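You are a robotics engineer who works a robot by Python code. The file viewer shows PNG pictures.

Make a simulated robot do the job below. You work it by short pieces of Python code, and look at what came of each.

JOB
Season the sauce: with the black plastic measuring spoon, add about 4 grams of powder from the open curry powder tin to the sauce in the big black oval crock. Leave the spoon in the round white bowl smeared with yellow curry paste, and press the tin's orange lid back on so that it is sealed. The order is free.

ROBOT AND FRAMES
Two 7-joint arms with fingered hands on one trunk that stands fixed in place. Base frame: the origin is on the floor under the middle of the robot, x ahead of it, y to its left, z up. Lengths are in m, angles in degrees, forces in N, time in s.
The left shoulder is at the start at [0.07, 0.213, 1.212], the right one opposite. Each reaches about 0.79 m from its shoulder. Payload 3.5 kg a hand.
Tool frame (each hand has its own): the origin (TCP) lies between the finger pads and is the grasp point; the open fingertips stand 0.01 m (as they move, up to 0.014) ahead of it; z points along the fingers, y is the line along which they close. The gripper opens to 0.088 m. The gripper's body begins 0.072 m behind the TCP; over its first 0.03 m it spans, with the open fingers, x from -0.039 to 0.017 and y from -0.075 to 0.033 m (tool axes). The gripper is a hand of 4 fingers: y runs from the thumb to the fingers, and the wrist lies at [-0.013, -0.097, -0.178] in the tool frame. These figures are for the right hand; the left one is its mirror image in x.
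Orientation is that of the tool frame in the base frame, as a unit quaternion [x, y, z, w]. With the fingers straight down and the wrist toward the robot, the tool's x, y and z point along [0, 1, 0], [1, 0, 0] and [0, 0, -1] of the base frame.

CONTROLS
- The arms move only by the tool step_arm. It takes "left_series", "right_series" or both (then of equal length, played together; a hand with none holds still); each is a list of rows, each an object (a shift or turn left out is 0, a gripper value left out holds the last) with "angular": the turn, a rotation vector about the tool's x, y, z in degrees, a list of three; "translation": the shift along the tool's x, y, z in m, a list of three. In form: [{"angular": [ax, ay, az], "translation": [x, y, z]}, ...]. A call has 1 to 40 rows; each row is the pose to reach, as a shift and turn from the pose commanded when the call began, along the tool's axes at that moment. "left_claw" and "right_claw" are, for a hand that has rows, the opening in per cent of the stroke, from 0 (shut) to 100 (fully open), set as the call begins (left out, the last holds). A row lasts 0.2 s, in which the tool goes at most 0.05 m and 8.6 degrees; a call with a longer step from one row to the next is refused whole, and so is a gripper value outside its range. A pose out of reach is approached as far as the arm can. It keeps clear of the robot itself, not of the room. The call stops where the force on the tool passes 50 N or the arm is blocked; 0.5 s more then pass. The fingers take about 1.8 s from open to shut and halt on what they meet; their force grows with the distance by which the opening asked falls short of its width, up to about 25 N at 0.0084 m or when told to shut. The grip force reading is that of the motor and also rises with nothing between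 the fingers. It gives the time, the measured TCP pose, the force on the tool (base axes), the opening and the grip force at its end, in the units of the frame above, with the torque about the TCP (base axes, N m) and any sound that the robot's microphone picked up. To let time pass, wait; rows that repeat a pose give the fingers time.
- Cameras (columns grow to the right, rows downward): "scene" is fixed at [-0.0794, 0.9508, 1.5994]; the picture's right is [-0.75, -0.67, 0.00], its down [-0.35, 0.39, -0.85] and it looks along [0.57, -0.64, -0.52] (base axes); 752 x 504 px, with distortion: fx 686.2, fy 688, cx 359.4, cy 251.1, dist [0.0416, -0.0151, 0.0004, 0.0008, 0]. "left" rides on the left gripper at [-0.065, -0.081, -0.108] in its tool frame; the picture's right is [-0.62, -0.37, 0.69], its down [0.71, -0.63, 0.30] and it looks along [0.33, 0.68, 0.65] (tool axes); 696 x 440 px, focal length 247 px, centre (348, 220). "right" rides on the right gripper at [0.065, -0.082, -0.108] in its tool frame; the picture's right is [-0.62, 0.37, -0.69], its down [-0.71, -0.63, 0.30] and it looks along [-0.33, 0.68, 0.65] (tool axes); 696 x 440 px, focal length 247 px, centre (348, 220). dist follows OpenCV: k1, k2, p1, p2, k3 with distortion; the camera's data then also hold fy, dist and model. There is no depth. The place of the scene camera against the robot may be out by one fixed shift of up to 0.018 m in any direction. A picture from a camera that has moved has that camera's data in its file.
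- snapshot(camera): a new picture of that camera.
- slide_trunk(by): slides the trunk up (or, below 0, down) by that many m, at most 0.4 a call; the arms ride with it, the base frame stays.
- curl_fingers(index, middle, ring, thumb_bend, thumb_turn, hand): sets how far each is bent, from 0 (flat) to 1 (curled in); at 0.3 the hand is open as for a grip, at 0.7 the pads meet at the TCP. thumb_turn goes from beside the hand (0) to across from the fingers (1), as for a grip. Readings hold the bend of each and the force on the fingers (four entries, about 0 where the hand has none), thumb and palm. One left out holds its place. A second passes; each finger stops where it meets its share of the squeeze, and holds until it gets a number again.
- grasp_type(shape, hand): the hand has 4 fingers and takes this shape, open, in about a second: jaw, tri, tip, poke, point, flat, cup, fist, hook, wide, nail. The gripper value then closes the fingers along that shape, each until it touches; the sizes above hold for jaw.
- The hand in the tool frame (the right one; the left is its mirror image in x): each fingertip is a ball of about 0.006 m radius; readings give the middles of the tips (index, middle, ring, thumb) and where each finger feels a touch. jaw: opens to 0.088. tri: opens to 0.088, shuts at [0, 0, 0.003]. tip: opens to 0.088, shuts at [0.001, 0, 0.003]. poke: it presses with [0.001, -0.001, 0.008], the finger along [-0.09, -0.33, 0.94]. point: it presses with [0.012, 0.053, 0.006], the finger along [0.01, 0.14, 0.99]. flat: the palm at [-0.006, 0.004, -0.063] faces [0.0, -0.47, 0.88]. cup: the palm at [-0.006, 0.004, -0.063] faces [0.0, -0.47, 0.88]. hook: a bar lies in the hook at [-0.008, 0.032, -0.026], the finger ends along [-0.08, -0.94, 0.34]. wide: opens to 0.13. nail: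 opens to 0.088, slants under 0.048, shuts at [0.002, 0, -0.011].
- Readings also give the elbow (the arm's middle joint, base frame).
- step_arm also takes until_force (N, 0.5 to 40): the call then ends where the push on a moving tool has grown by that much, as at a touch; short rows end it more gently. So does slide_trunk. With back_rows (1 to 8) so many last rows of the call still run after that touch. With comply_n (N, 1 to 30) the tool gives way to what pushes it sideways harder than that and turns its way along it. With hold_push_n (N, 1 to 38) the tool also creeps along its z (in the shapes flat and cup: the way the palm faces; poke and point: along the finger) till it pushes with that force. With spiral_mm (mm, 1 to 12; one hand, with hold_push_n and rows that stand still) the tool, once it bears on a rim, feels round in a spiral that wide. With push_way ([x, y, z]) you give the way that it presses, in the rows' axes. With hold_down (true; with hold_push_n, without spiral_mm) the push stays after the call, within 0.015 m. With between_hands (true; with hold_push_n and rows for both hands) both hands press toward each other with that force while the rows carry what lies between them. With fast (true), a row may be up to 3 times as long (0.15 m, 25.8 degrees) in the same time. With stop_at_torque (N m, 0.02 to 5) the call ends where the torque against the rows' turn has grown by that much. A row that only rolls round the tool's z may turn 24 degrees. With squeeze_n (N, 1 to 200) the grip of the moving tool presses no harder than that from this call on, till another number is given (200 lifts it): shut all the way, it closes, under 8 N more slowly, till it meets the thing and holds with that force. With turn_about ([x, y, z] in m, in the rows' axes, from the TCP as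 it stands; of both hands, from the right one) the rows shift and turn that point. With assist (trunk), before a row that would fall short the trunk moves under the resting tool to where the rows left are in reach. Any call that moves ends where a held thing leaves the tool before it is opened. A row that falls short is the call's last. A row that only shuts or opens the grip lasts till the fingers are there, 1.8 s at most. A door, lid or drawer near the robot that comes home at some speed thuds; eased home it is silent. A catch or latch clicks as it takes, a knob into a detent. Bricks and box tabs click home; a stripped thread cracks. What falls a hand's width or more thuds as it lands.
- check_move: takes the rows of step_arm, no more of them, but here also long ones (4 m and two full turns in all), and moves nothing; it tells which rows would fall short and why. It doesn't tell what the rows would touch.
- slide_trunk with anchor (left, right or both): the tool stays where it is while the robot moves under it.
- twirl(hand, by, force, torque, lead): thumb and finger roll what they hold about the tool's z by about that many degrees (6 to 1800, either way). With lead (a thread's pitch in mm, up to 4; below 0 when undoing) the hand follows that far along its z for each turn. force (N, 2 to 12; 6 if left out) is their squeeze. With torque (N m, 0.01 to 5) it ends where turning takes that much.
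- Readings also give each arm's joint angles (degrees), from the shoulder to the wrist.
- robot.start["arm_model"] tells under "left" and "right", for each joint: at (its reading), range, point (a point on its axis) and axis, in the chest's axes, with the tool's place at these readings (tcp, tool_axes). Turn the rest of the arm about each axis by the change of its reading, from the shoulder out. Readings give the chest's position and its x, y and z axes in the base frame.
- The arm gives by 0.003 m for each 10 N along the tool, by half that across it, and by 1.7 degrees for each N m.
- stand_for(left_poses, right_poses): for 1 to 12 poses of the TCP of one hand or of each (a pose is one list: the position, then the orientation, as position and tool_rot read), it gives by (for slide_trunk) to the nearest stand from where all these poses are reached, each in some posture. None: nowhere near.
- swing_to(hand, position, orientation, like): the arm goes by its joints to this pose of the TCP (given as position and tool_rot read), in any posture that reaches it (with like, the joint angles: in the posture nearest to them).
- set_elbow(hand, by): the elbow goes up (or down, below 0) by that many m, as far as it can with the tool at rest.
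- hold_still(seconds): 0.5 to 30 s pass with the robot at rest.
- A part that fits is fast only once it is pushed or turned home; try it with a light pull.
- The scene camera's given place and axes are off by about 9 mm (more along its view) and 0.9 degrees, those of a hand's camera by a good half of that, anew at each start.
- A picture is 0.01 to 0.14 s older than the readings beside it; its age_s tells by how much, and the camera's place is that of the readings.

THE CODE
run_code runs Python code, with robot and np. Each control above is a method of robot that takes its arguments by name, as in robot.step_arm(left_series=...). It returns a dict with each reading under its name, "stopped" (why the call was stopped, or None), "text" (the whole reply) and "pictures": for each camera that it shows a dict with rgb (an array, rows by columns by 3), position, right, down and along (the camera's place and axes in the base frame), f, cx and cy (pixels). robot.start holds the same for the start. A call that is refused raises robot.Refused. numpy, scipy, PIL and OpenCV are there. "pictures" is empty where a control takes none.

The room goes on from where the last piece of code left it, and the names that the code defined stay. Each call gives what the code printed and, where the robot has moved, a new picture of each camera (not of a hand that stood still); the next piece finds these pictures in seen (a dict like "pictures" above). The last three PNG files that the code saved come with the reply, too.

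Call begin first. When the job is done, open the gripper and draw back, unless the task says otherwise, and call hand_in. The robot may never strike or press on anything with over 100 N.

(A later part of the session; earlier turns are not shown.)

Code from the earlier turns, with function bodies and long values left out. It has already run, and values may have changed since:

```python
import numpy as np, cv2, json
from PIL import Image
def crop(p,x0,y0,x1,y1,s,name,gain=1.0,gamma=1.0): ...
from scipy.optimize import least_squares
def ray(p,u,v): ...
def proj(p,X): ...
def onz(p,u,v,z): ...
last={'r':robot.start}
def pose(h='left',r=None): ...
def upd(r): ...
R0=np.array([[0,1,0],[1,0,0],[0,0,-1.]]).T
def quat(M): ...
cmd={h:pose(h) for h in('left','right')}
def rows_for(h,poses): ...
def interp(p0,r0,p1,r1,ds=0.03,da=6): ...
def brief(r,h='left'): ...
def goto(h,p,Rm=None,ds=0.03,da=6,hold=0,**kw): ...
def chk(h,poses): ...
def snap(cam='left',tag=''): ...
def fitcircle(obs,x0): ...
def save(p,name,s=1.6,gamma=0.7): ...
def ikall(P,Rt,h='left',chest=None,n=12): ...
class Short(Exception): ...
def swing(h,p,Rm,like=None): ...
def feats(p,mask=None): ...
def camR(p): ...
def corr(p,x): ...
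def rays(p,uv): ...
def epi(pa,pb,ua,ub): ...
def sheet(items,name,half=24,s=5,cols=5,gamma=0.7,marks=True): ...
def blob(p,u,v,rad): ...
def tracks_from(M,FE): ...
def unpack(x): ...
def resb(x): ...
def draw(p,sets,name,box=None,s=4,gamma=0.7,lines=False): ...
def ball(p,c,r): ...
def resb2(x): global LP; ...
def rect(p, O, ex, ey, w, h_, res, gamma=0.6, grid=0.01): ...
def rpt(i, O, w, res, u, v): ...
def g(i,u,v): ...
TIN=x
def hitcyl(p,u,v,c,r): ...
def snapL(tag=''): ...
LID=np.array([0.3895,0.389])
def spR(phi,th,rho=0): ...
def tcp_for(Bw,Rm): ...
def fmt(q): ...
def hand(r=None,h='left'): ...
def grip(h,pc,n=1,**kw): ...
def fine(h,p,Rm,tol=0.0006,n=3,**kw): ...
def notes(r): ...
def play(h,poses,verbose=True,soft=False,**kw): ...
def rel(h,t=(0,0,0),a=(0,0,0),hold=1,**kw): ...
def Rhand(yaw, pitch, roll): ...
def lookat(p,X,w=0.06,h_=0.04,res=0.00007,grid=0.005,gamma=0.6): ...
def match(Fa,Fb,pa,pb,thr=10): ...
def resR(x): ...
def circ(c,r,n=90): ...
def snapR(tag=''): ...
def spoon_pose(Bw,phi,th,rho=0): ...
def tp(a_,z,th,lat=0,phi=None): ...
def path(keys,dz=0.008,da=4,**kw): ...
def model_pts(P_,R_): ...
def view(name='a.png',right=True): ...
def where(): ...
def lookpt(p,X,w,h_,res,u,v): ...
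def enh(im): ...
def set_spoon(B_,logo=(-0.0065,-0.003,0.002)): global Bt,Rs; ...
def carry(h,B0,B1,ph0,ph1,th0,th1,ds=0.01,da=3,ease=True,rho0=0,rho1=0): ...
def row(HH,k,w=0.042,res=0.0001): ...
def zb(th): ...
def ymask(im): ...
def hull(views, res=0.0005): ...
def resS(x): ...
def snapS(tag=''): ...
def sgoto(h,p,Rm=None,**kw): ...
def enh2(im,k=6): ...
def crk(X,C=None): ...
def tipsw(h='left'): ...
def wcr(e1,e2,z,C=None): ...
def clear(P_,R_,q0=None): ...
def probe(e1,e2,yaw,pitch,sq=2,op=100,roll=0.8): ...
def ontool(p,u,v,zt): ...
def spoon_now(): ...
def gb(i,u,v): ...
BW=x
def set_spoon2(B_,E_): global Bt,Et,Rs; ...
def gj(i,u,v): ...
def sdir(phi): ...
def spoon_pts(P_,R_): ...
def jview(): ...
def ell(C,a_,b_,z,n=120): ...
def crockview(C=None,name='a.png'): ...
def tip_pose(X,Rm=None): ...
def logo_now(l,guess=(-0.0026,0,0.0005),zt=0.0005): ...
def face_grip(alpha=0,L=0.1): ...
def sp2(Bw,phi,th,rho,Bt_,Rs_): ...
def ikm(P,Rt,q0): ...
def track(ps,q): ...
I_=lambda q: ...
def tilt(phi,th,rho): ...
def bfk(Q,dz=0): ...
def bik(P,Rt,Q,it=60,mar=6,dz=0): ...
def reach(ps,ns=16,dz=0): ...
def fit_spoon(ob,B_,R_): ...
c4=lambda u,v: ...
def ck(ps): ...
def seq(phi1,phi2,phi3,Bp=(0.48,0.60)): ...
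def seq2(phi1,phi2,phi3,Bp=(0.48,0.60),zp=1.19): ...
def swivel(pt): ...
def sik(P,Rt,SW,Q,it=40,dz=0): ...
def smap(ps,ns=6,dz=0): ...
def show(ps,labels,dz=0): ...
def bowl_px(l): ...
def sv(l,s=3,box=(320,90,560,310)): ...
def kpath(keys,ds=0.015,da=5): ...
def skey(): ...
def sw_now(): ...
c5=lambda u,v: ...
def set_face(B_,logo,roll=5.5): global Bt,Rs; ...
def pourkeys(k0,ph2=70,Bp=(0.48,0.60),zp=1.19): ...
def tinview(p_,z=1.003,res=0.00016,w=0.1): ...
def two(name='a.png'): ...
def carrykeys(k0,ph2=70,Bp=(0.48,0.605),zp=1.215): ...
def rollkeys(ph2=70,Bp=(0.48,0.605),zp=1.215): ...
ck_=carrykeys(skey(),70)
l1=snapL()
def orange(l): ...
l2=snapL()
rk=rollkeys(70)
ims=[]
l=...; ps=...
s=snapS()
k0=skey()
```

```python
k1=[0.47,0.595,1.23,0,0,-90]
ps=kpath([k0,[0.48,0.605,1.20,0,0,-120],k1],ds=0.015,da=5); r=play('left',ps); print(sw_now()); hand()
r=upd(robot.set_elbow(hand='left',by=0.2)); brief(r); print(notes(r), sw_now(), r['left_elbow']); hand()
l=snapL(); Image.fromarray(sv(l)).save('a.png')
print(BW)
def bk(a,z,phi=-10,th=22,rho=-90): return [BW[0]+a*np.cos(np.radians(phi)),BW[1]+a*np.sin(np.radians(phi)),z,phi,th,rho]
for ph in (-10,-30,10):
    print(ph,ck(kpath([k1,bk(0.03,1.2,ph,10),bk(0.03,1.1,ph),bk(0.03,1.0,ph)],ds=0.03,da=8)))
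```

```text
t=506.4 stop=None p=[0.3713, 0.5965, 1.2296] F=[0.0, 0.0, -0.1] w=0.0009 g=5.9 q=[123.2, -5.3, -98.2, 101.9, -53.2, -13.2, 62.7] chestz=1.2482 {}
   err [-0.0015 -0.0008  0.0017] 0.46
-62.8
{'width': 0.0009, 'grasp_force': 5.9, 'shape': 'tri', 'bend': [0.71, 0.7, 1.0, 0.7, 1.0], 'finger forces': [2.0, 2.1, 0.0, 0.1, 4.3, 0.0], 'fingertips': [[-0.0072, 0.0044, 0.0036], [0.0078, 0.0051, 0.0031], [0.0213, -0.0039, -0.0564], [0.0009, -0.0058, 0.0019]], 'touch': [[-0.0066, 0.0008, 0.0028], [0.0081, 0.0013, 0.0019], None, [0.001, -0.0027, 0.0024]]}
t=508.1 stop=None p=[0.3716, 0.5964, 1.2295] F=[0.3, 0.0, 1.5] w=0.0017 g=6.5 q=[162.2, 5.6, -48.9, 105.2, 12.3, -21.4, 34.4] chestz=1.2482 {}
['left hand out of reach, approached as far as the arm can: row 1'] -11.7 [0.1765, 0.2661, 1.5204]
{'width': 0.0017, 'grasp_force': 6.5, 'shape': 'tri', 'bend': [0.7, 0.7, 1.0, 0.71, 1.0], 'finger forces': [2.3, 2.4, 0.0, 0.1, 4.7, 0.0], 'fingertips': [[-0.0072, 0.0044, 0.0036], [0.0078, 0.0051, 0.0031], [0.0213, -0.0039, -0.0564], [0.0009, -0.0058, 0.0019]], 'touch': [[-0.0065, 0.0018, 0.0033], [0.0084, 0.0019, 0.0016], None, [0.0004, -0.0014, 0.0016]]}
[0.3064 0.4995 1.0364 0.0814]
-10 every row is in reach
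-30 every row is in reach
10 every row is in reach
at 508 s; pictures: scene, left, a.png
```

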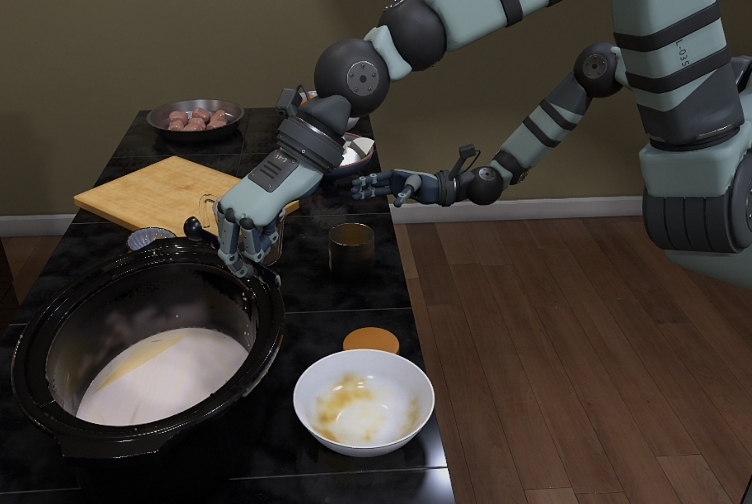

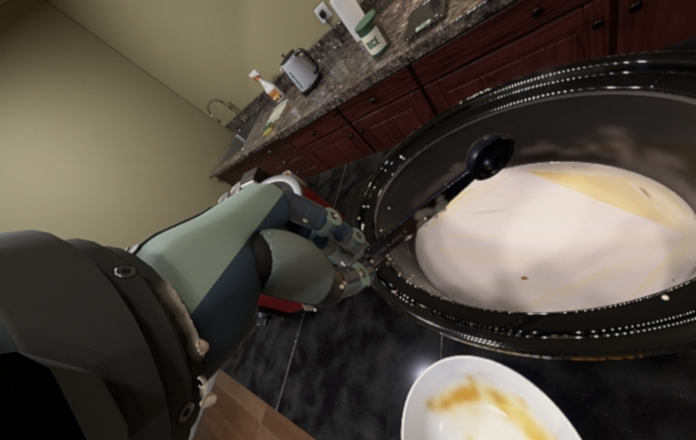

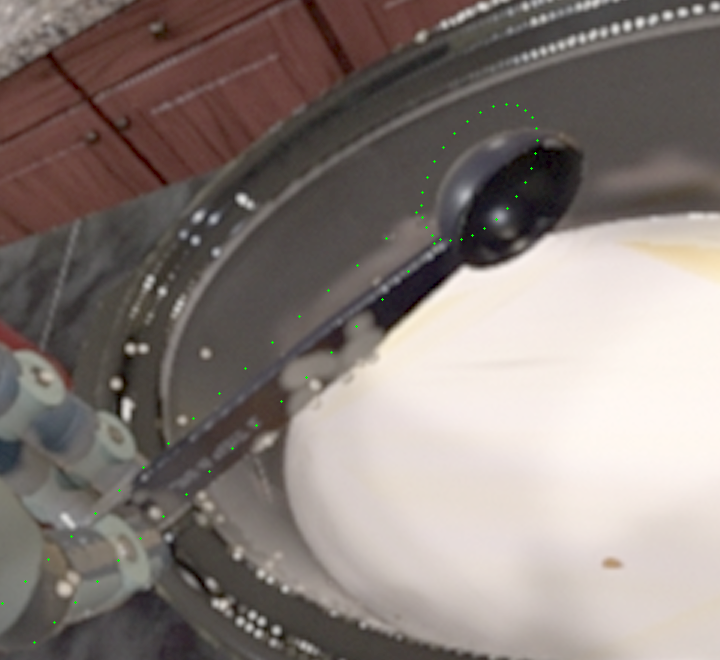

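```python
def ontooly(p,u,v,yt):
    P_,R_=p['tcp'];o,d=ray(p,u,v);o=R_.T@(o-P_);d=R_.T@d;return o+d*(yt-o[1])/d[1]
Bn=ontooly(l,520/3+320,199/3+90,-0.002); print(Bn,np.linalg.norm(Bn))
set_face(Bn,[-0.002,-0.002,-0.001],roll=0)
k1=skey(); print(np.round(k1,3))
ps=kpath([k1,bk(0.028,1.21,-10,12)],ds=0.02,da=4); r=play('left',ps); hand(); print(sw_now())
ps=kpath([bk(0.028,1.21,-10,12),bk(0.028,1.05)],ds=0.015,da=4); r=play('left',ps+[ps[-1]]); hand(); print(sw_now())
l=snapL(); s=snapS()
br=circ(BW[:3],BW[3]); mp=spoon_pts(*l['tcp'])
a=draw(l,[(proj(l,mp),(0,255,0)),(proj(l,br),(255,0,0))],None,(280,60,696,420),2,gamma=0.7)
b=draw(s,[(proj(s,mp),(0,255,0)),(proj(s,br),(255,0,0))],None,(280,290,480,470),4,gamma=0.7)
Image.fromarray(np.hstack([a,b])).save('a.png')
```

```text
[-0.0979 -0.002   0.0148] 0.09900667566445741
[  0.471   0.588   1.225  -3.915   2.341 -94.47 ]
t=510.5 stop=None p=[0.2366, 0.513, 1.2314] F=[0.6, 0.7, -0.2] w=0.0017 g=6.1 q=[161.8, -17.7, -75.3, 130.7, -13.6, -23.6, 21.4] chestz=1.248 {}
   err [-0.0021 -0.0005  0.0021] 0.32
{'width': 0.0017, 'grasp_force': 6.1, 'shape': 'tri', 'bend': [0.7, 0.7, 1.0, 0.71, 1.0], 'finger forces': [2.2, 2.3, 0.0, 0.0, 4.7, 0.0], 'fingertips': [[-0.0072, 0.0044, 0.0036], [0.0078, 0.0051, 0.0031], [0.0213, -0.0039, -0.0564], [0.0009, -0.0058, 0.0019]], 'touch': [[-0.0074, 0.0017, 0.003], [0.0077, 0.0021, 0.0022], None, [0.0014, -0.0004, 0.0014]]}
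-27.0
t=513.3 stop=None p=[0.2429, 0.5122, 1.0866] F=[-0.1, -0.5, -0.2] w=0.0016 g=5.6 q=[139.2, -8.3, -62.4, 137.7, -9.2, 1.4, 34.0] chestz=1.2479 {}
   err [-0.0006 -0.0004  0.0007] 0.18
{'width': 0.0016, 'grasp_force': 5.6, 'shape': 'tri', 'bend': [0.7, 0.7, 1.0, 0.71, 1.0], 'finger forces': [2.1, 2.3, 0.1, 0.0, 4.4, 0.1], 'fingertips': [[-0.0072, 0.0044, 0.0036], [0.0078, 0.0051, 0.0031], [0.0213, -0.0039, -0.0564], [0.0009, -0.0058, 0.0019]], 'touch': [[-0.0063, 0.0022, 0.0029], [0.0081, 0.002, 0.0025], None, [0.0003, -0.0001, 0.002]]}
-38.0
at 513 s; pictures: scene, left, a.png
```

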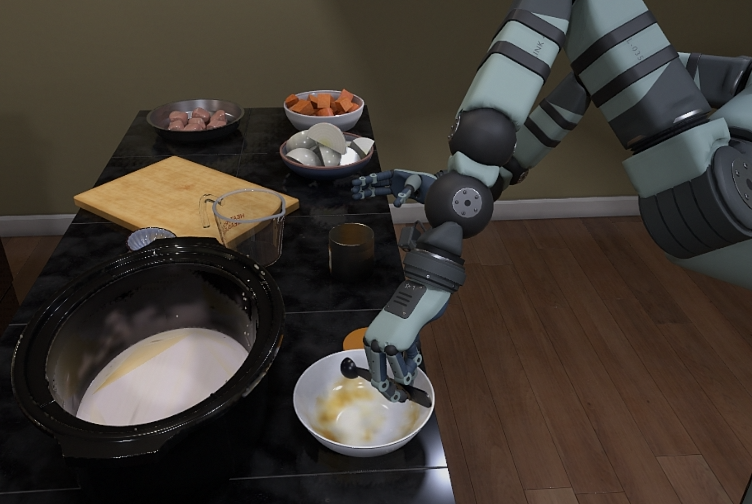

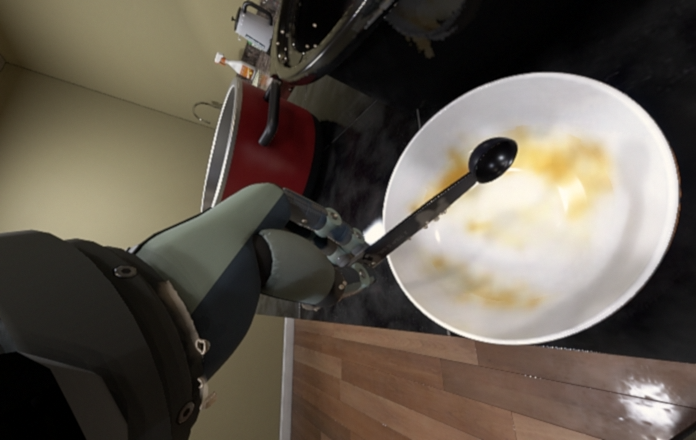

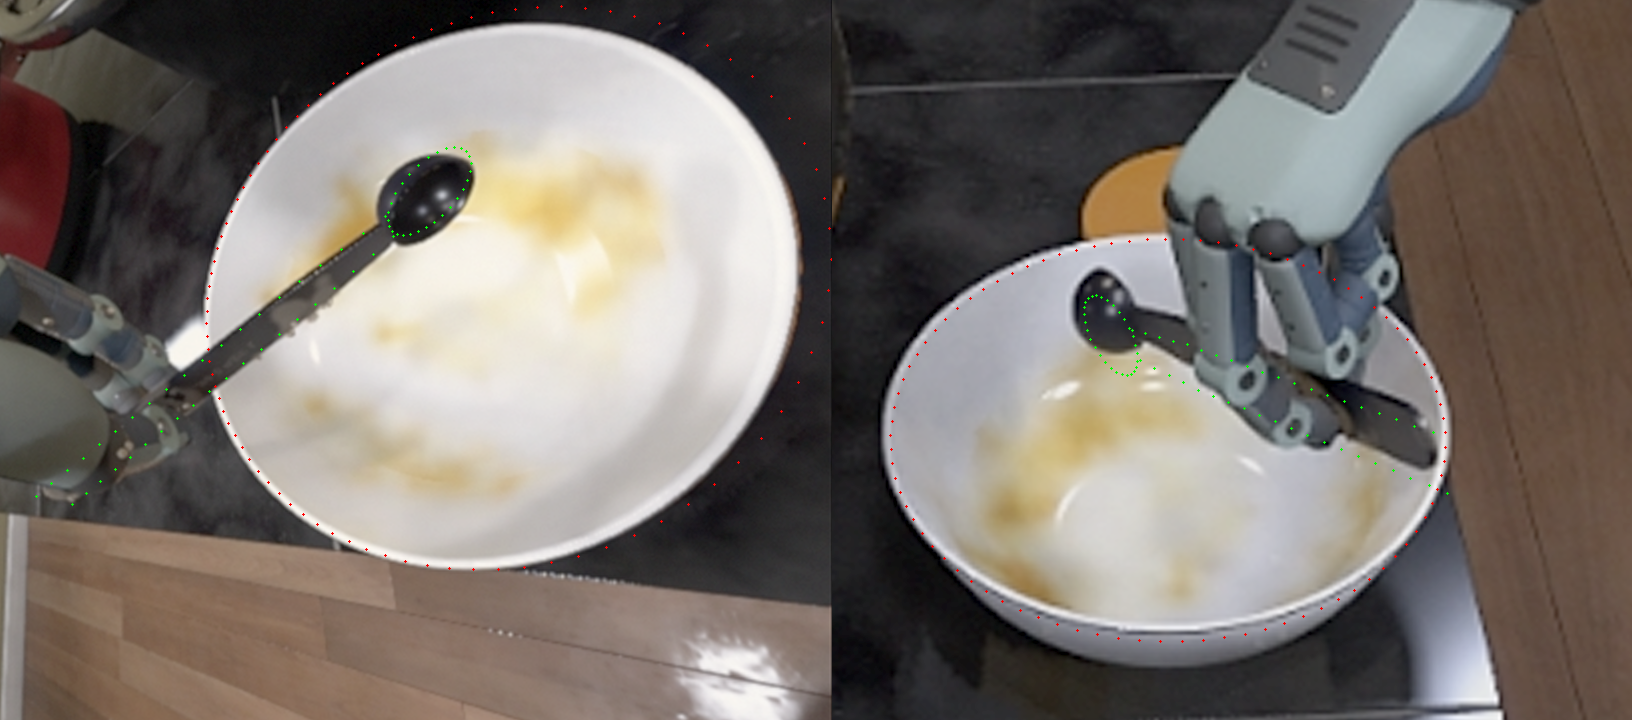

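```python
ps=kpath([bk(0.028,1.05),bk(0.028,1.012)],ds=0.005); r=play('left',ps,until_force=2,soft=True); 
if not r['stopped']:
    ps=kpath([bk(0.028,1.012),bk(0.028,0.990)],ds=0.002); r=play('left',ps,until_force=1.5,soft=True)
hand(); print(spoon_now())
l=snapL(); s=snapS(); mp=spoon_pts(*l['tcp'])
a=draw(l,[(proj(l,mp),(0,255,0))],None,(280,40,696,400),2,gamma=0.7)
b=draw(s,[],None,(280,290,480,470),4,gamma=0.7)
Image.fromarray(np.hstack([a,b])).save('a.png')
```

```text
t=515.4 stop=None p=[0.2428, 0.5114, 1.0489] F=[0.1, 0.2, 0.0] w=0.0016 g=5.9 q=[133.3, -4.6, -58.6, 137.6, -8.2, 8.2, 38.5] chestz=1.2467 {}
   err [-0.0007 -0.0012  0.001 ] 0.4
  NOTE ["stopped in row 9 (left hand): the force on the tool changed by as much as was asked; the commanded pose now lies on the row's line, as far along as the tool got"]
  !! off 0.0118 0.25 stopped in row 9 (left hand): the force on the tool changed by as much as was asked; the commanded pose now lies on the row's line, as far along as the tool got
t=517.6 stop=stopped in row 9 (left hand): the force on the tool changed by as much as was asked; the commanded pose now lies on the row's line, as far along as the tool got p=[0.2421, 0.5118, 1.0376] F=[0.7, -0.5, 0.7] w=0.0017 g=6.4 q=[131.3, -3.6, -57.2, 137.4, -7.8, 10.1, 40.3] chestz=1.2467 {}
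{'width': 0.0017, 'grasp_force': 6.4, 'shape': 'tri', 'bend': [0.7, 0.7, 1.0, 0.71, 1.0], 'finger forces': [2.1, 2.5, 0.0, 0.1, 4.6, 0.1], 'fingertips': [[-0.0072, 0.0044, 0.0036], [0.0078, 0.0051, 0.0031], [0.0213, -0.0039, -0.0564], [0.0026, -0.005, 0.0017]], 'touch': [[-0.0062, 0.0013, 0.0031], [0.0076, 0.0015, 0.0025], None, [0.0009, -0.0015, 0.0021]]}
(array([0.3327, 0.4942, 1.0017]), np.float64(-9.76275794704977), np.float64(22.042007171967438))
at 518 s; pictures: scene, left, a.png
```

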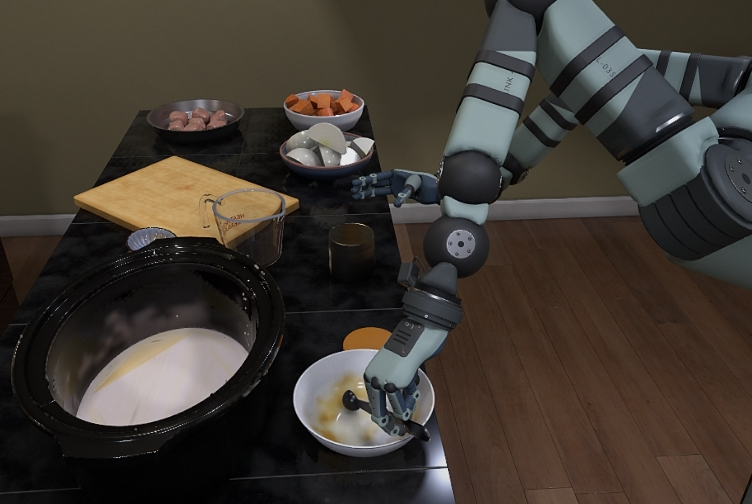

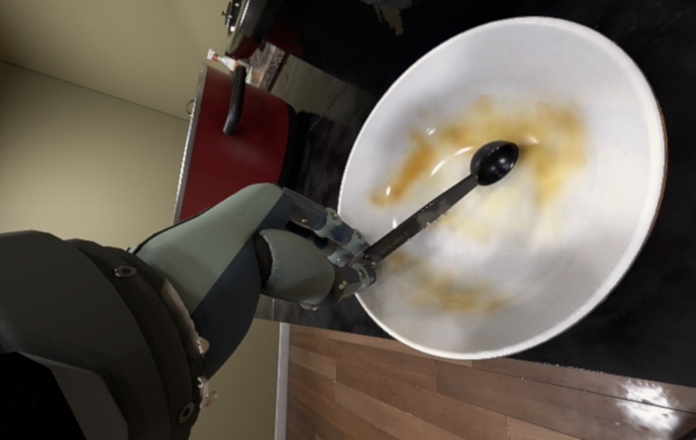

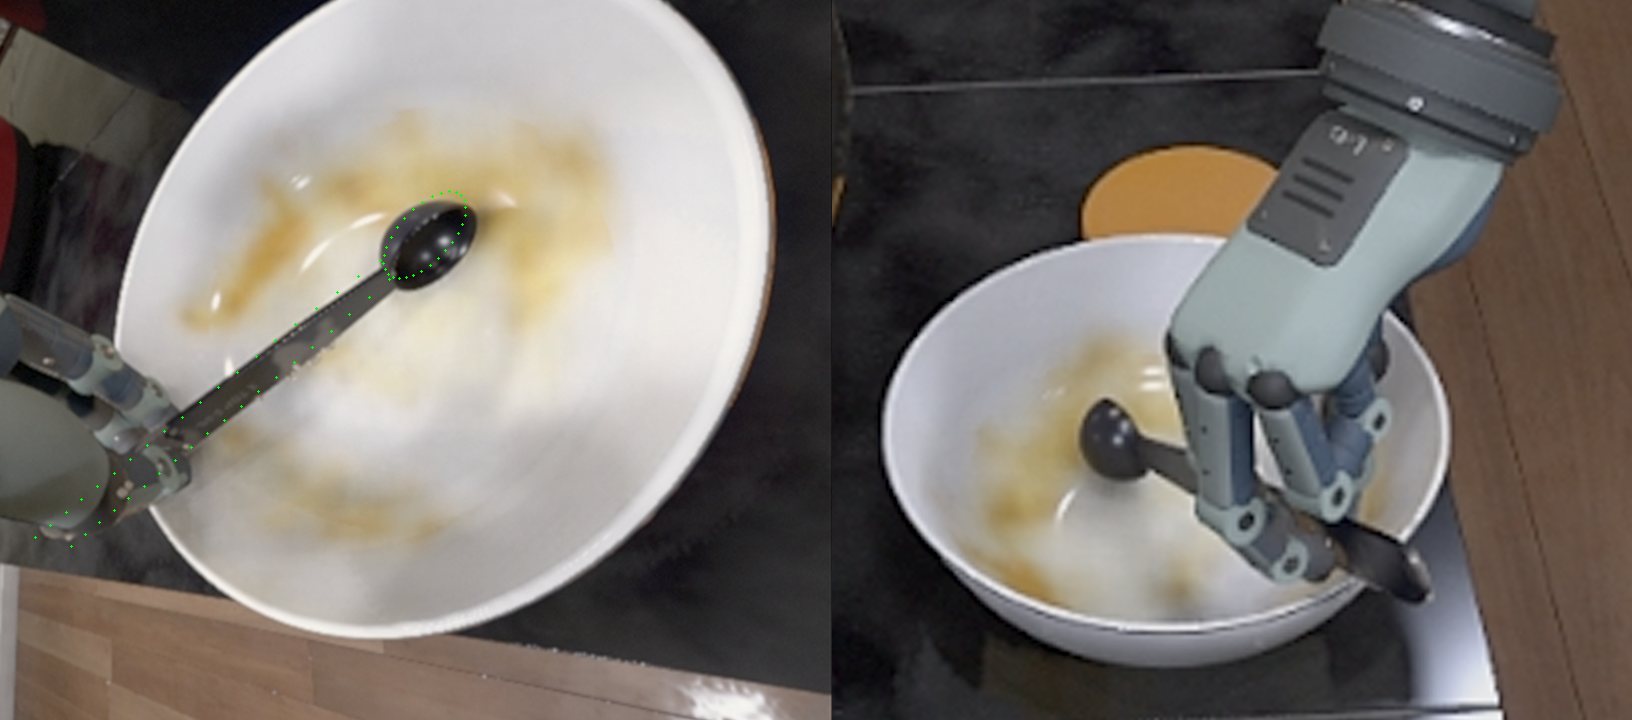

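```python
P,R=pose(); cmd['left']=(P,R)
r=goto('left',P+[0,0,-0.0035],R,ds=0.001,until_force=2.5,hold=2,soft=True); hand(); print(r['left_force'],spoon_now())
l0=snapL()
grip('left',9,n=3); l1=snapL()
grip('left',25,n=3); l2=snapL()
Image.fromarray(np.hstack([draw(x,[],None,(300,100,560,340),2,gamma=0.7) for x in (l0,l1,l2)])).save('a.png')
```

```text
NOTE ["stopped in row 3 (left hand): the force on the tool changed by as much as was asked; the commanded pose now lies on the row's line, as far along as the tool got"]
  !! off 0.0034 0.11 stopped in row 3 (left hand): the force on the tool changed by as much as was asked; the commanded pose now lies on the row's line, as far along as the tool got
t=518.7 stop=stopped in row 3 (left hand): the force on the tool changed by as much as was asked; the commanded pose now lies on the row's line, as far along as the tool got p=[0.2435, 0.5135, 1.0367] F=[-0.1, 0.0, 0.3] w=0.0009 g=6.5 q=[131.2, -3.5, -57.2, 137.1, -7.7, 10.0, 40.3] chestz=1.2467 {}
{'width': 0.0009, 'grasp_force': 6.5, 'shape': 'tri', 'bend': [0.71, 0.7, 1.0, 0.71, 1.0], 'finger forces': [2.0, 2.5, 0.0, 0.0, 4.6, 0.0], 'fingertips': [[-0.0072, 0.0044, 0.0036], [0.0078, 0.0051, 0.0031], [0.0213, -0.0039, -0.0564], [0.0004, -0.0059, 0.0028]], 'touch': [[-0.0073, 0.0011, 0.0028], [0.0084, 0.0012, 0.0028], None, [0.0005, -0.002, 0.0017]]}
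[-0.1, 0.0, 0.3] (array([0.334 , 0.4957, 1.0008]), np.float64(-9.881362986835857), np.float64(22.041098582914273))
{'width': 0.0092, 'grasp_force': 0.1, 'shape': 'tri', 'bend': [0.67, 0.67, 0.96, 0.66, 1.0], 'finger forces': [0.0, 0.1, 0.0, 0.1, 0.0, 0.0], 'fingertips': [[-0.0065, 0.0104, 0.0033], [0.008, 0.0092, 0.0034], [0.0209, -0.0062, -0.047], [-0.0005, -0.0097, 0.0018]]}
None []
{'width': 0.0235, 'grasp_force': 0.0, 'shape': 'tri', 'bend': [0.6, 0.6, 0.95, 0.6, 1.0], 'finger forces': [0.0, 0.1, 0.0, 0.1, 0.1, 0.1], 'fingertips': [[-0.0067, 0.0178, 0.0029], [0.007, 0.0173, 0.0029], [0.0209, -0.0062, -0.047], [0.001, -0.0163, 0.0014]]}
None []
at 522 s; pictures: scene, left, a.png
```

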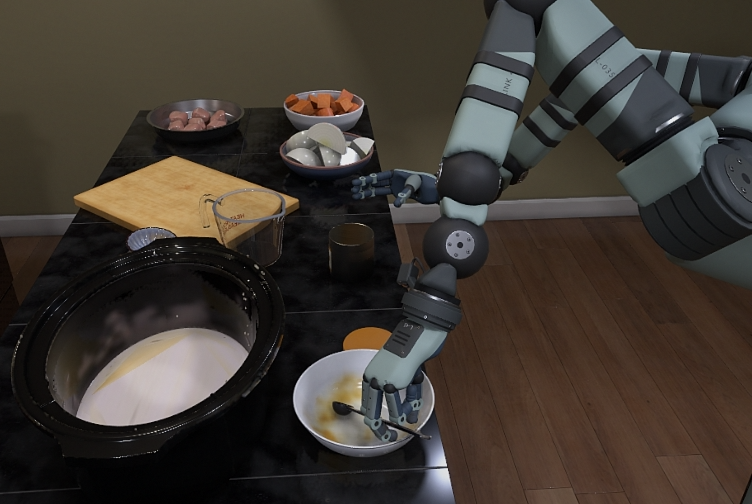

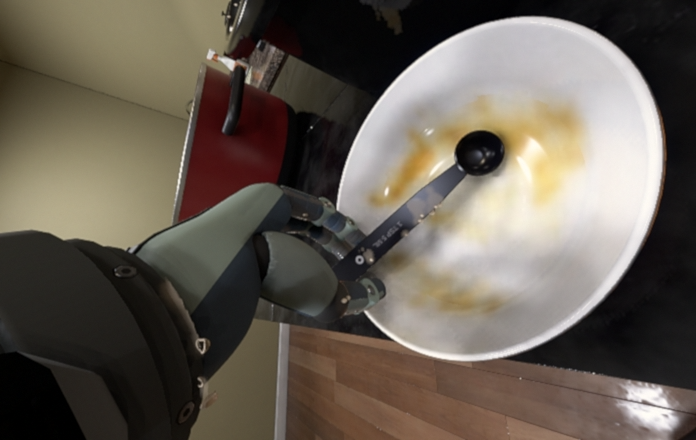

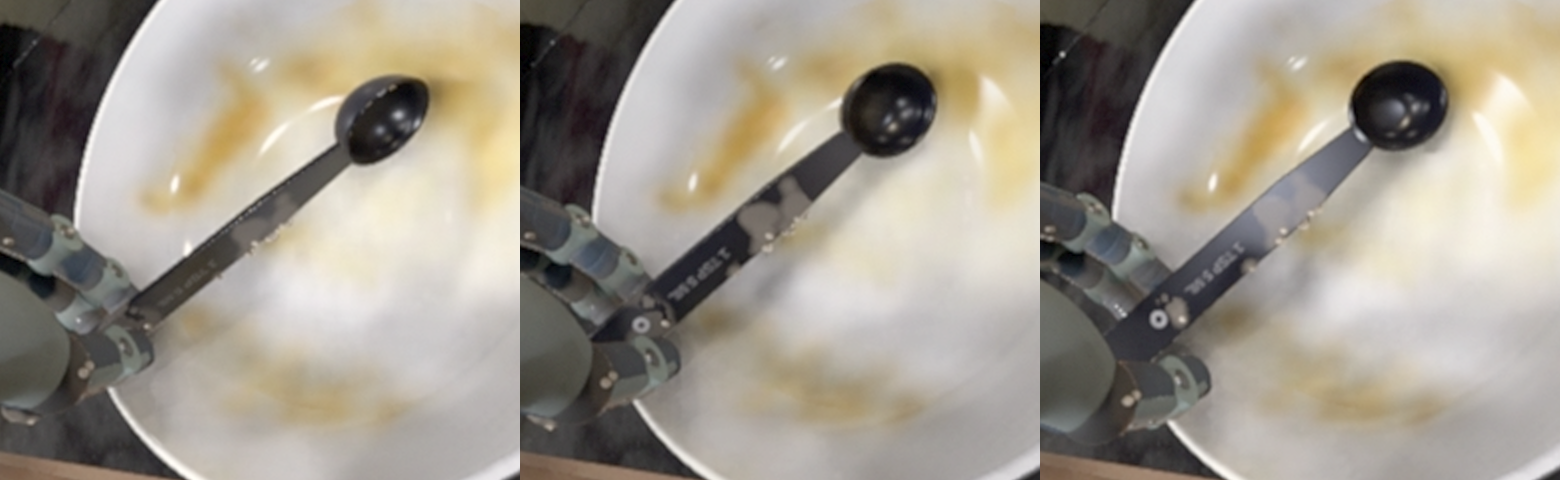

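```python
grip('left',33,n=3)
P,R=pose(); cmd['left']=(P,R)
r=goto('left',P+[0.003,0,0.025],R,ds=0.004,until_force=3,soft=True); l1=snapL()
r=goto('left',P+[0.03,-0.01,0.12],R,ds=0.02,hold=1,soft=True); l2=snapL(); s=snapS()
Image.fromarray(np.hstack([draw(l1,[],None,(280,40,696,400),2,gamma=0.7),draw(s,[],None,(280,290,480,470),4,gamma=0.7)])).save('a.png')
print(LID,TIN)
```

```text
{'width': 0.0292, 'grasp_force': 0.0, 'shape': 'tri', 'bend': [0.56, 0.57, 0.95, 0.56, 1.0], 'finger forces': [0.0, 0.7, 0.0, 0.0, 0.0, 0.0], 'fingertips': [[-0.0066, 0.0209, 0.0037], [0.0074, 0.0207, 0.0029], [0.0209, -0.0062, -0.047], [0.0003, -0.0213, 0.0025]], 'touch': [None, [0.0102, 0.0266, 0.0065], None, None]}
None []
t=524.4 stop=None p=[0.2458, 0.5127, 1.0607] F=[-0.7, -1.4, -0.4] w=0.0294 g=0.0 q=[135.3, -5.8, -59.3, 137.2, -8.2, 5.5, 37.5] chestz=1.2467 {}
   err [-0.0018  0.0015 -0.001 ] 0.11
t=526.0 stop=None p=[0.273, 0.5034, 1.1576] F=[-0.2, -0.4, -0.1] w=0.0294 g=0.0 q=[147.4, -17.1, -63.6, 131.7, -8.9, -16.4, 32.4] chestz=1.2467 {}
   err [-0.0016  0.0022  0.0009] 0.0
[0.3895 0.389 ] [0.547  0.2532 1.0489 0.0354]
at 526 s; pictures: scene, left, a.png
```

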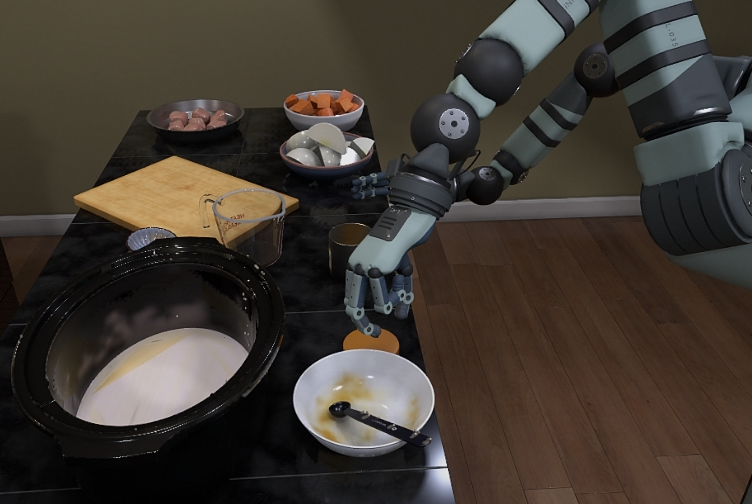

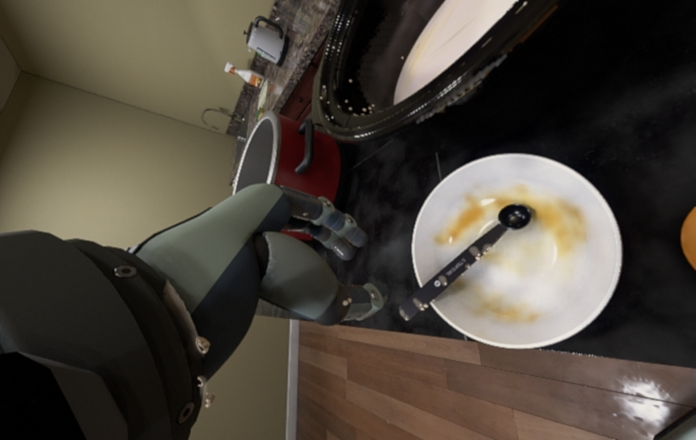

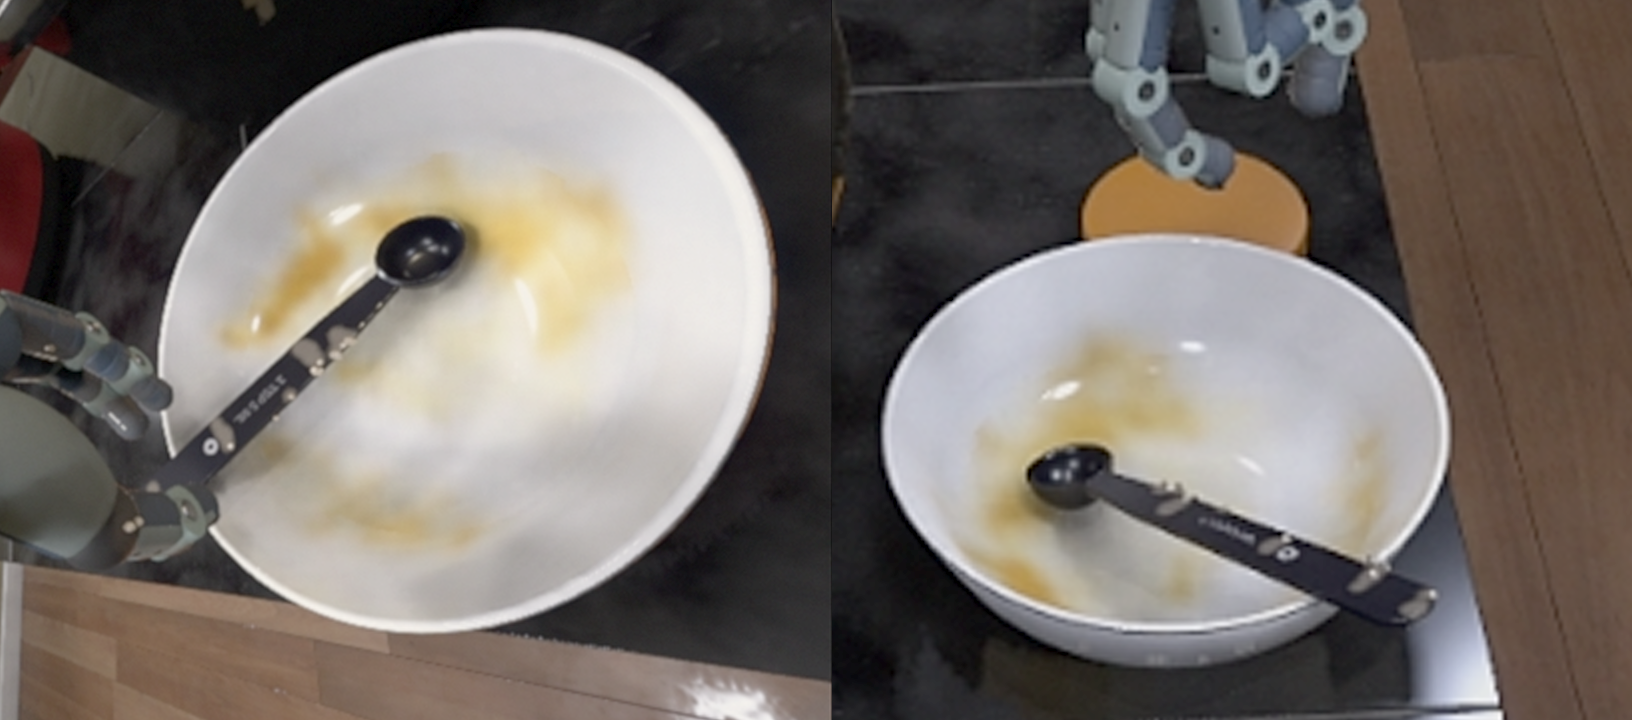

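```python
Ph=np.array([LID[0],LID[1],1.12])
qs,_=smap([(Ph,R0)]); 
Q,e=sik(np.array([Ph]*1),np.array([R0]),np.radians([35.]),np.array([[130,25,0,100,20,-20,-20.]])); print(Q,e)
r=goto('left',[0.34,0.44,1.17],cmd['left'][1],ds=0.025)
swing('left',Ph+[0,0,0.03],R0,like=Q[0]); print(sw_now())
grip('left',100,n=1,squeeze_n=8)
la=snapL()
goto('left',[LID[0],LID[1],1.04],R0,ds=0.02,hold=1); lb=snapL()
def lidview(p_,z,c=None,res=0.00016,w=0.11,R_=0.039):
    c=LID if c is None else c
    im=rect(p_,[c[0],c[1],z],[1,0,0],[0,1,0],w,w,res,grid=0.01,gamma=0.7)
    n=im.shape[0];cv2.circle(im,(n//2,n//2),int(round(R_/res)),(0,0,255),1);return im
Image.fromarray(np.hstack([lidview(x,0.991) for x in (la,lb)])).save('a.png')
```

```text
[[188.7379  35.9697 -29.2312 131.1748  12.8254  -5.7503 -44.8487]] [0.]
t=528.0 stop=None p=[0.3389, 0.4403, 1.1703] F=[-0.5, -0.5, 0.7] w=0.0294 g=0.1 q=[162.0, -12.4, -29.9, 126.3, 20.2, -28.8, 39.8] chestz=1.2467 {}
   err [-0.0011  0.0003  0.0003] 0.11
t=529.9 stop=None p=[0.3903, 0.3895, 1.149] F=[0.7, 0.0, 0.0] w=0.0294 g=0.1 q=[166.2, 2.5, -52.9, 129.9, -37.7, -9.7, -33.5] chestz=1.2481 {}
[]
-6.8
{'width': 0.0872, 'grasp_force': 0.1, 'shape': 'tri', 'bend': [0.31, 0.3, 0.95, 0.33, 0.97], 'finger forces': [0.1, 0.0, 0.0, 0.0, 0.1, 0.1], 'fingertips': [[-0.0075, 0.0486, 0.0033], [0.0068, 0.0496, 0.0041], [0.0209, -0.0062, -0.047], [0.0003, -0.0499, 0.0008]]}
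None []
t=533.1 stop=None p=[0.3889, 0.3888, 1.0417] F=[0.3, 0.7, -0.3] w=0.0881 g=0.1 q=[146.9, 12.2, -50.8, 132.1, -44.1, 11.0, -42.4] chestz=1.2485 {}
   err [-0.0006 -0.0002  0.0017] 0.2
at 533 s; pictures: scene, left, a.png
```

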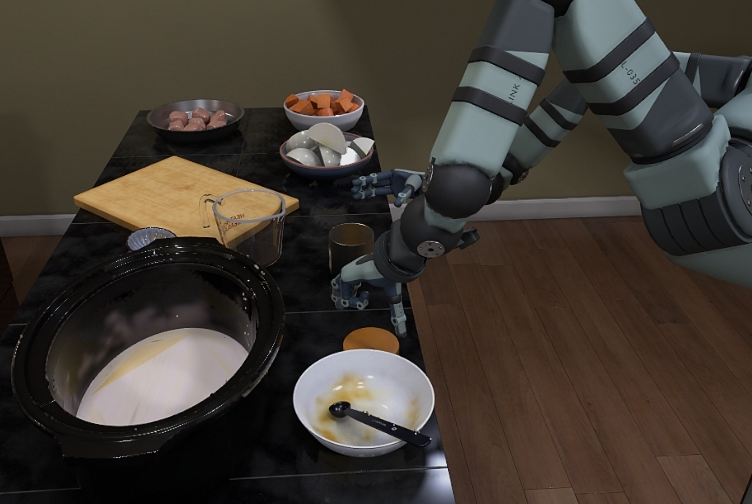

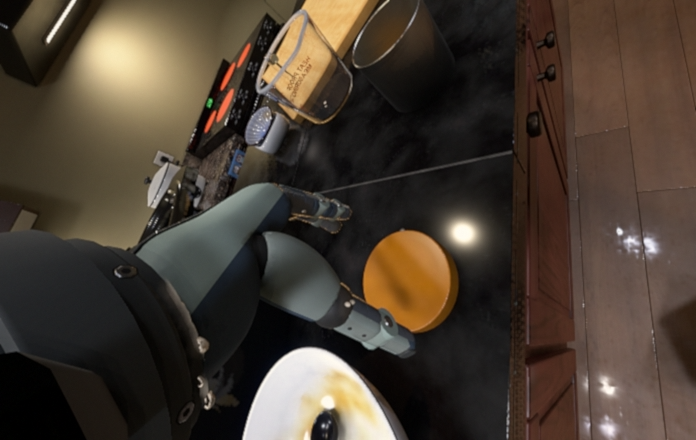

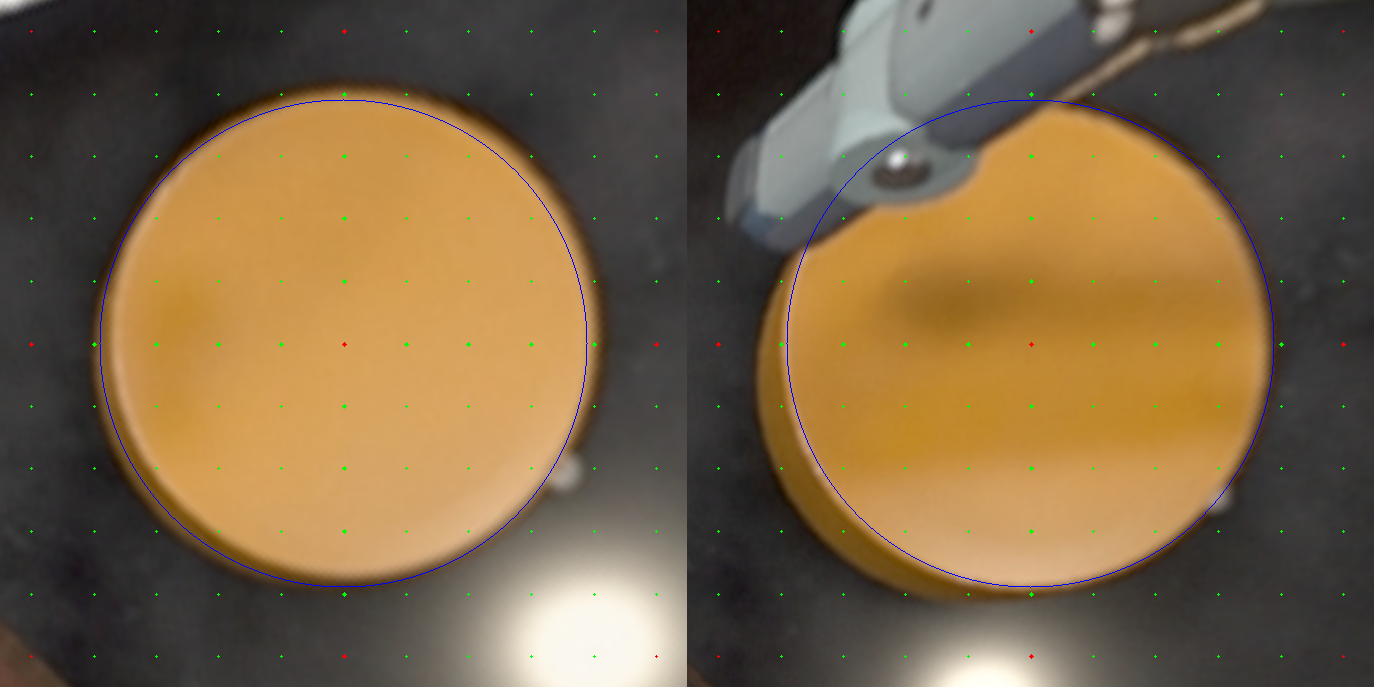

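```python
Gc=np.array([0.3892,0.3888])
goto('left',[*Gc,1.004],R0,ds=0.01,hold=1); fine('left',[*Gc,1.004],R0,n=1); lc=snapL(); tipsw()
def lid_edge(p_,c,z,R_=0.039,angs=np.arange(0,360,6)):
    # outer orange/dark boundary along radial lines
    out=[]
    for a_ in np.radians(angs):
        rs=np.arange(R_-0.008,R_+0.008,0.0001);X=np.c_[c[0]+rs*np.cos(a_),c[1]+rs*np.sin(a_),np.full(len(rs),z)]
        uv=proj(p_,X).astype(np.float32);v=cv2.remap(p_['rgb'],uv[None,:,0],uv[None,:,1],cv2.INTER_LINEAR)[0].astype(float)
        o=v[:,0]-v[:,2]
        if o[:15].min()<55 or o[-10:].max()>25: continue
        th=(o[:30].mean()+o[-10:].mean())/2;i=np.where(o>th)[0].max();out.append((np.degrees(a_),rs[i],*uv[i]))
    return np.array(out)
for p_ in (la,lb,lc):
    e=lid_edge(p_,Gc,0.991); cam=p_['position'][:2]-Gc; ac=np.degrees(np.arctan2(cam[1],cam[0]))
    far=np.abs((e[:,0]-ac+180)%360-180)>75
    ob_=[(p_,u,v) for _,_,u,v in e[far]]; ob2=[(p_,u,v) for _,_,u,v in e[~far]]
    def f(x): return [np.hypot(*(onz(p,u,v,0.9905)[:2]-x[:2]))-x[2] for p,u,v in ob_]+[np.hypot(*(onz(p,u,v,0.9785)[:2]-x[:2]))-x[2] for p,u,v in ob2 ]
    s_=least_squares(f,[*Gc,0.039],loss='soft_l1',f_scale=0.0003); print(s_.x,len(ob_),len(ob2),np.std(s_.fun))
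lidview(lc,0.991); Image.fromarray(lidview(lc,0.991,Gc)).save('a.png')
```

```text
t=534.4 stop=None p=[0.3901, 0.3884, 1.006] F=[0.4, -0.1, -0.1] w=0.0881 g=0.0 q=[140.4, 16.4, -47.7, 130.8, -44.9, 17.0, -45.0] chestz=1.2484 {}
   err [ 0.0009 -0.0004  0.002 ] 0.28
fine err [-0.0018 -0.0005 -0.0008] [0.08 0.08 0.32] [140.1, 17.0, -47.7, 130.9, -45.2, 17.4, -46.1]
tips [[0.4373, 0.3811, 1.0011], [0.437, 0.3948, 0.999], [0.3814, 0.4092, 1.0502], [0.3375, 0.3889, 1.0025]] F [0.0, 0.0, 0.1, 0.0, 0.0, 0.0] touch [] w 0.0881
[0.3915 0.3911 0.0386] 33 25 0.00024099613574221559
[0.3891 0.3887 0.0386] 29 24 0.001307170080529763
[0.3903 0.3897 0.039 ] 22 19 0.0012607589973734105
at 535 s; pictures: scene, left, a.png
```

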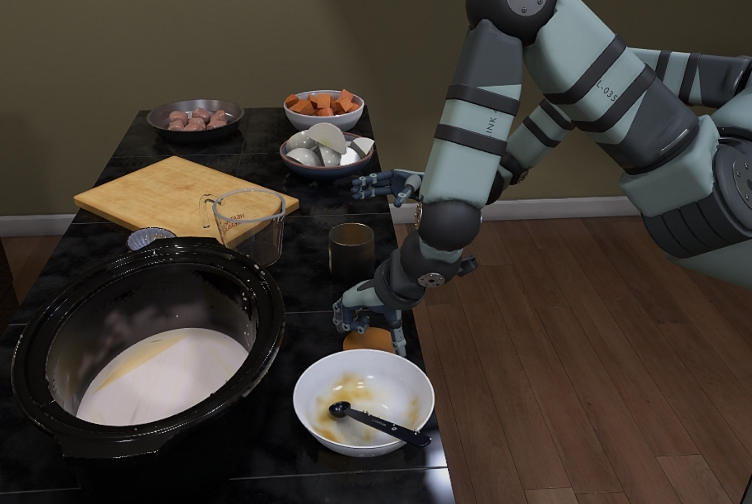

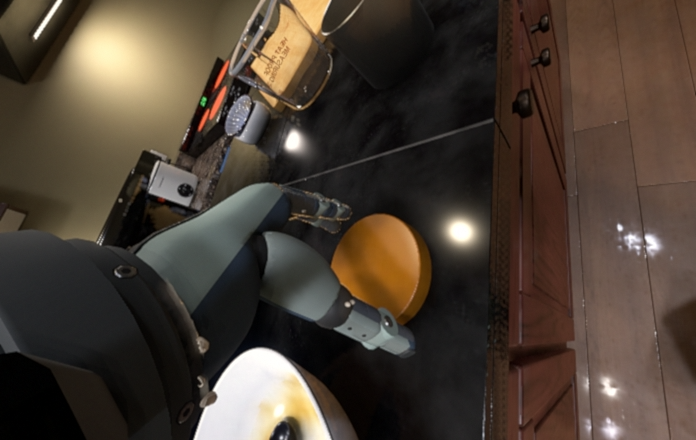

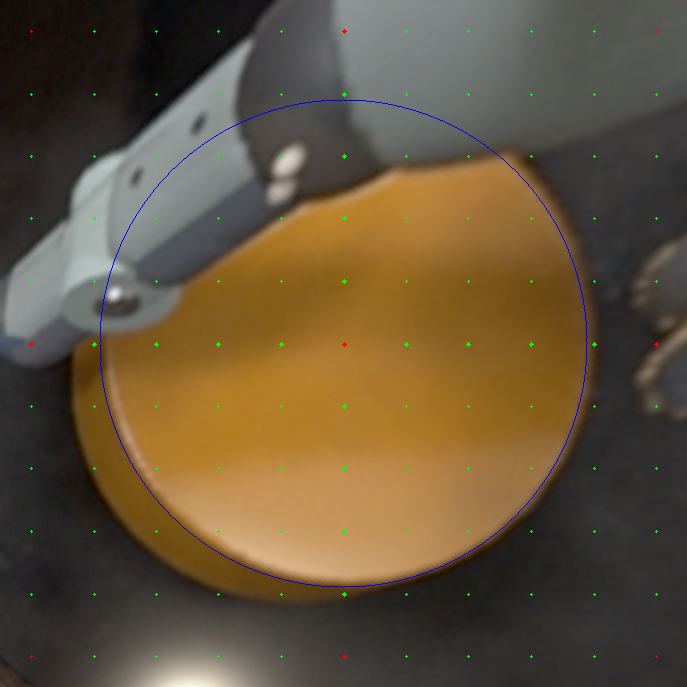

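```python
Gc=np.array([0.3900,0.3893])
goto('left',[*Gc,0.9885],R0,ds=0.004,hold=1,until_force=2.5); fine('left',[*Gc,0.9885],R0,n=2,until_force=2.5); tipsw()
grip('left',0,n=1,squeeze_n=8)
r=upd(robot.hold_still(seconds=0.7)); hand(); tipsw(); print(r['left_force'])
ld=snapL(); PG,RG=pose()
goto('left',cmd['left'][0]+[0,0,0.02],R0,ds=0.005,hold=1); hand(); le=snapL()
Image.fromarray(np.hstack([draw(x,[],None,(280,160,460,370),4,gamma=0.7) for x in (ld,le)])).save('a.png')
```

```text
NOTE ["stopped in row 5 (left hand): the force on the tool changed by as much as was asked; the commanded pose now lies on the row's line, as far along as the tool got"]
  !! off 0.0013 0.36 stopped in row 5 (left hand): the force on the tool changed by as much as was asked; the commanded pose now lies on the row's line, as far along as the tool got
t=536.8 stop=stopped in row 5 (left hand): the force on the tool changed by as much as was asked; the commanded pose now lies on the row's line, as far along as the tool got p=[0.389, 0.389, 0.9893] F=[0.0, -0.8, -0.1] w=0.0881 g=0.0 q=[137.8, 18.6, -46.1, 129.9, -45.2, 19.3, -46.7] chestz=1.2484 {}
Traceback (most recent call last):
  File "code144", line 3, in <module>
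    goto('left',[*Gc,0.9885],R0,ds=0.004,hold=1,until_force=2.5); fine('left',[*Gc,0.9885],R0,n=2,until_force=2.5); tipsw()
    ~~~~^^^^^^^^^^^^^^^^^^^^^^^^^^^^^^^^^^^^^^^^^^^^^^^^^^^^^^^^
  File "code4", line 59, in goto
    return play(h,ps,**kw)
  File "code27", line 15, in play
    if not soft: raise Short()
                 ^^^^^^^^^^^^^
Short
at 537 s; pictures: scene, left
```

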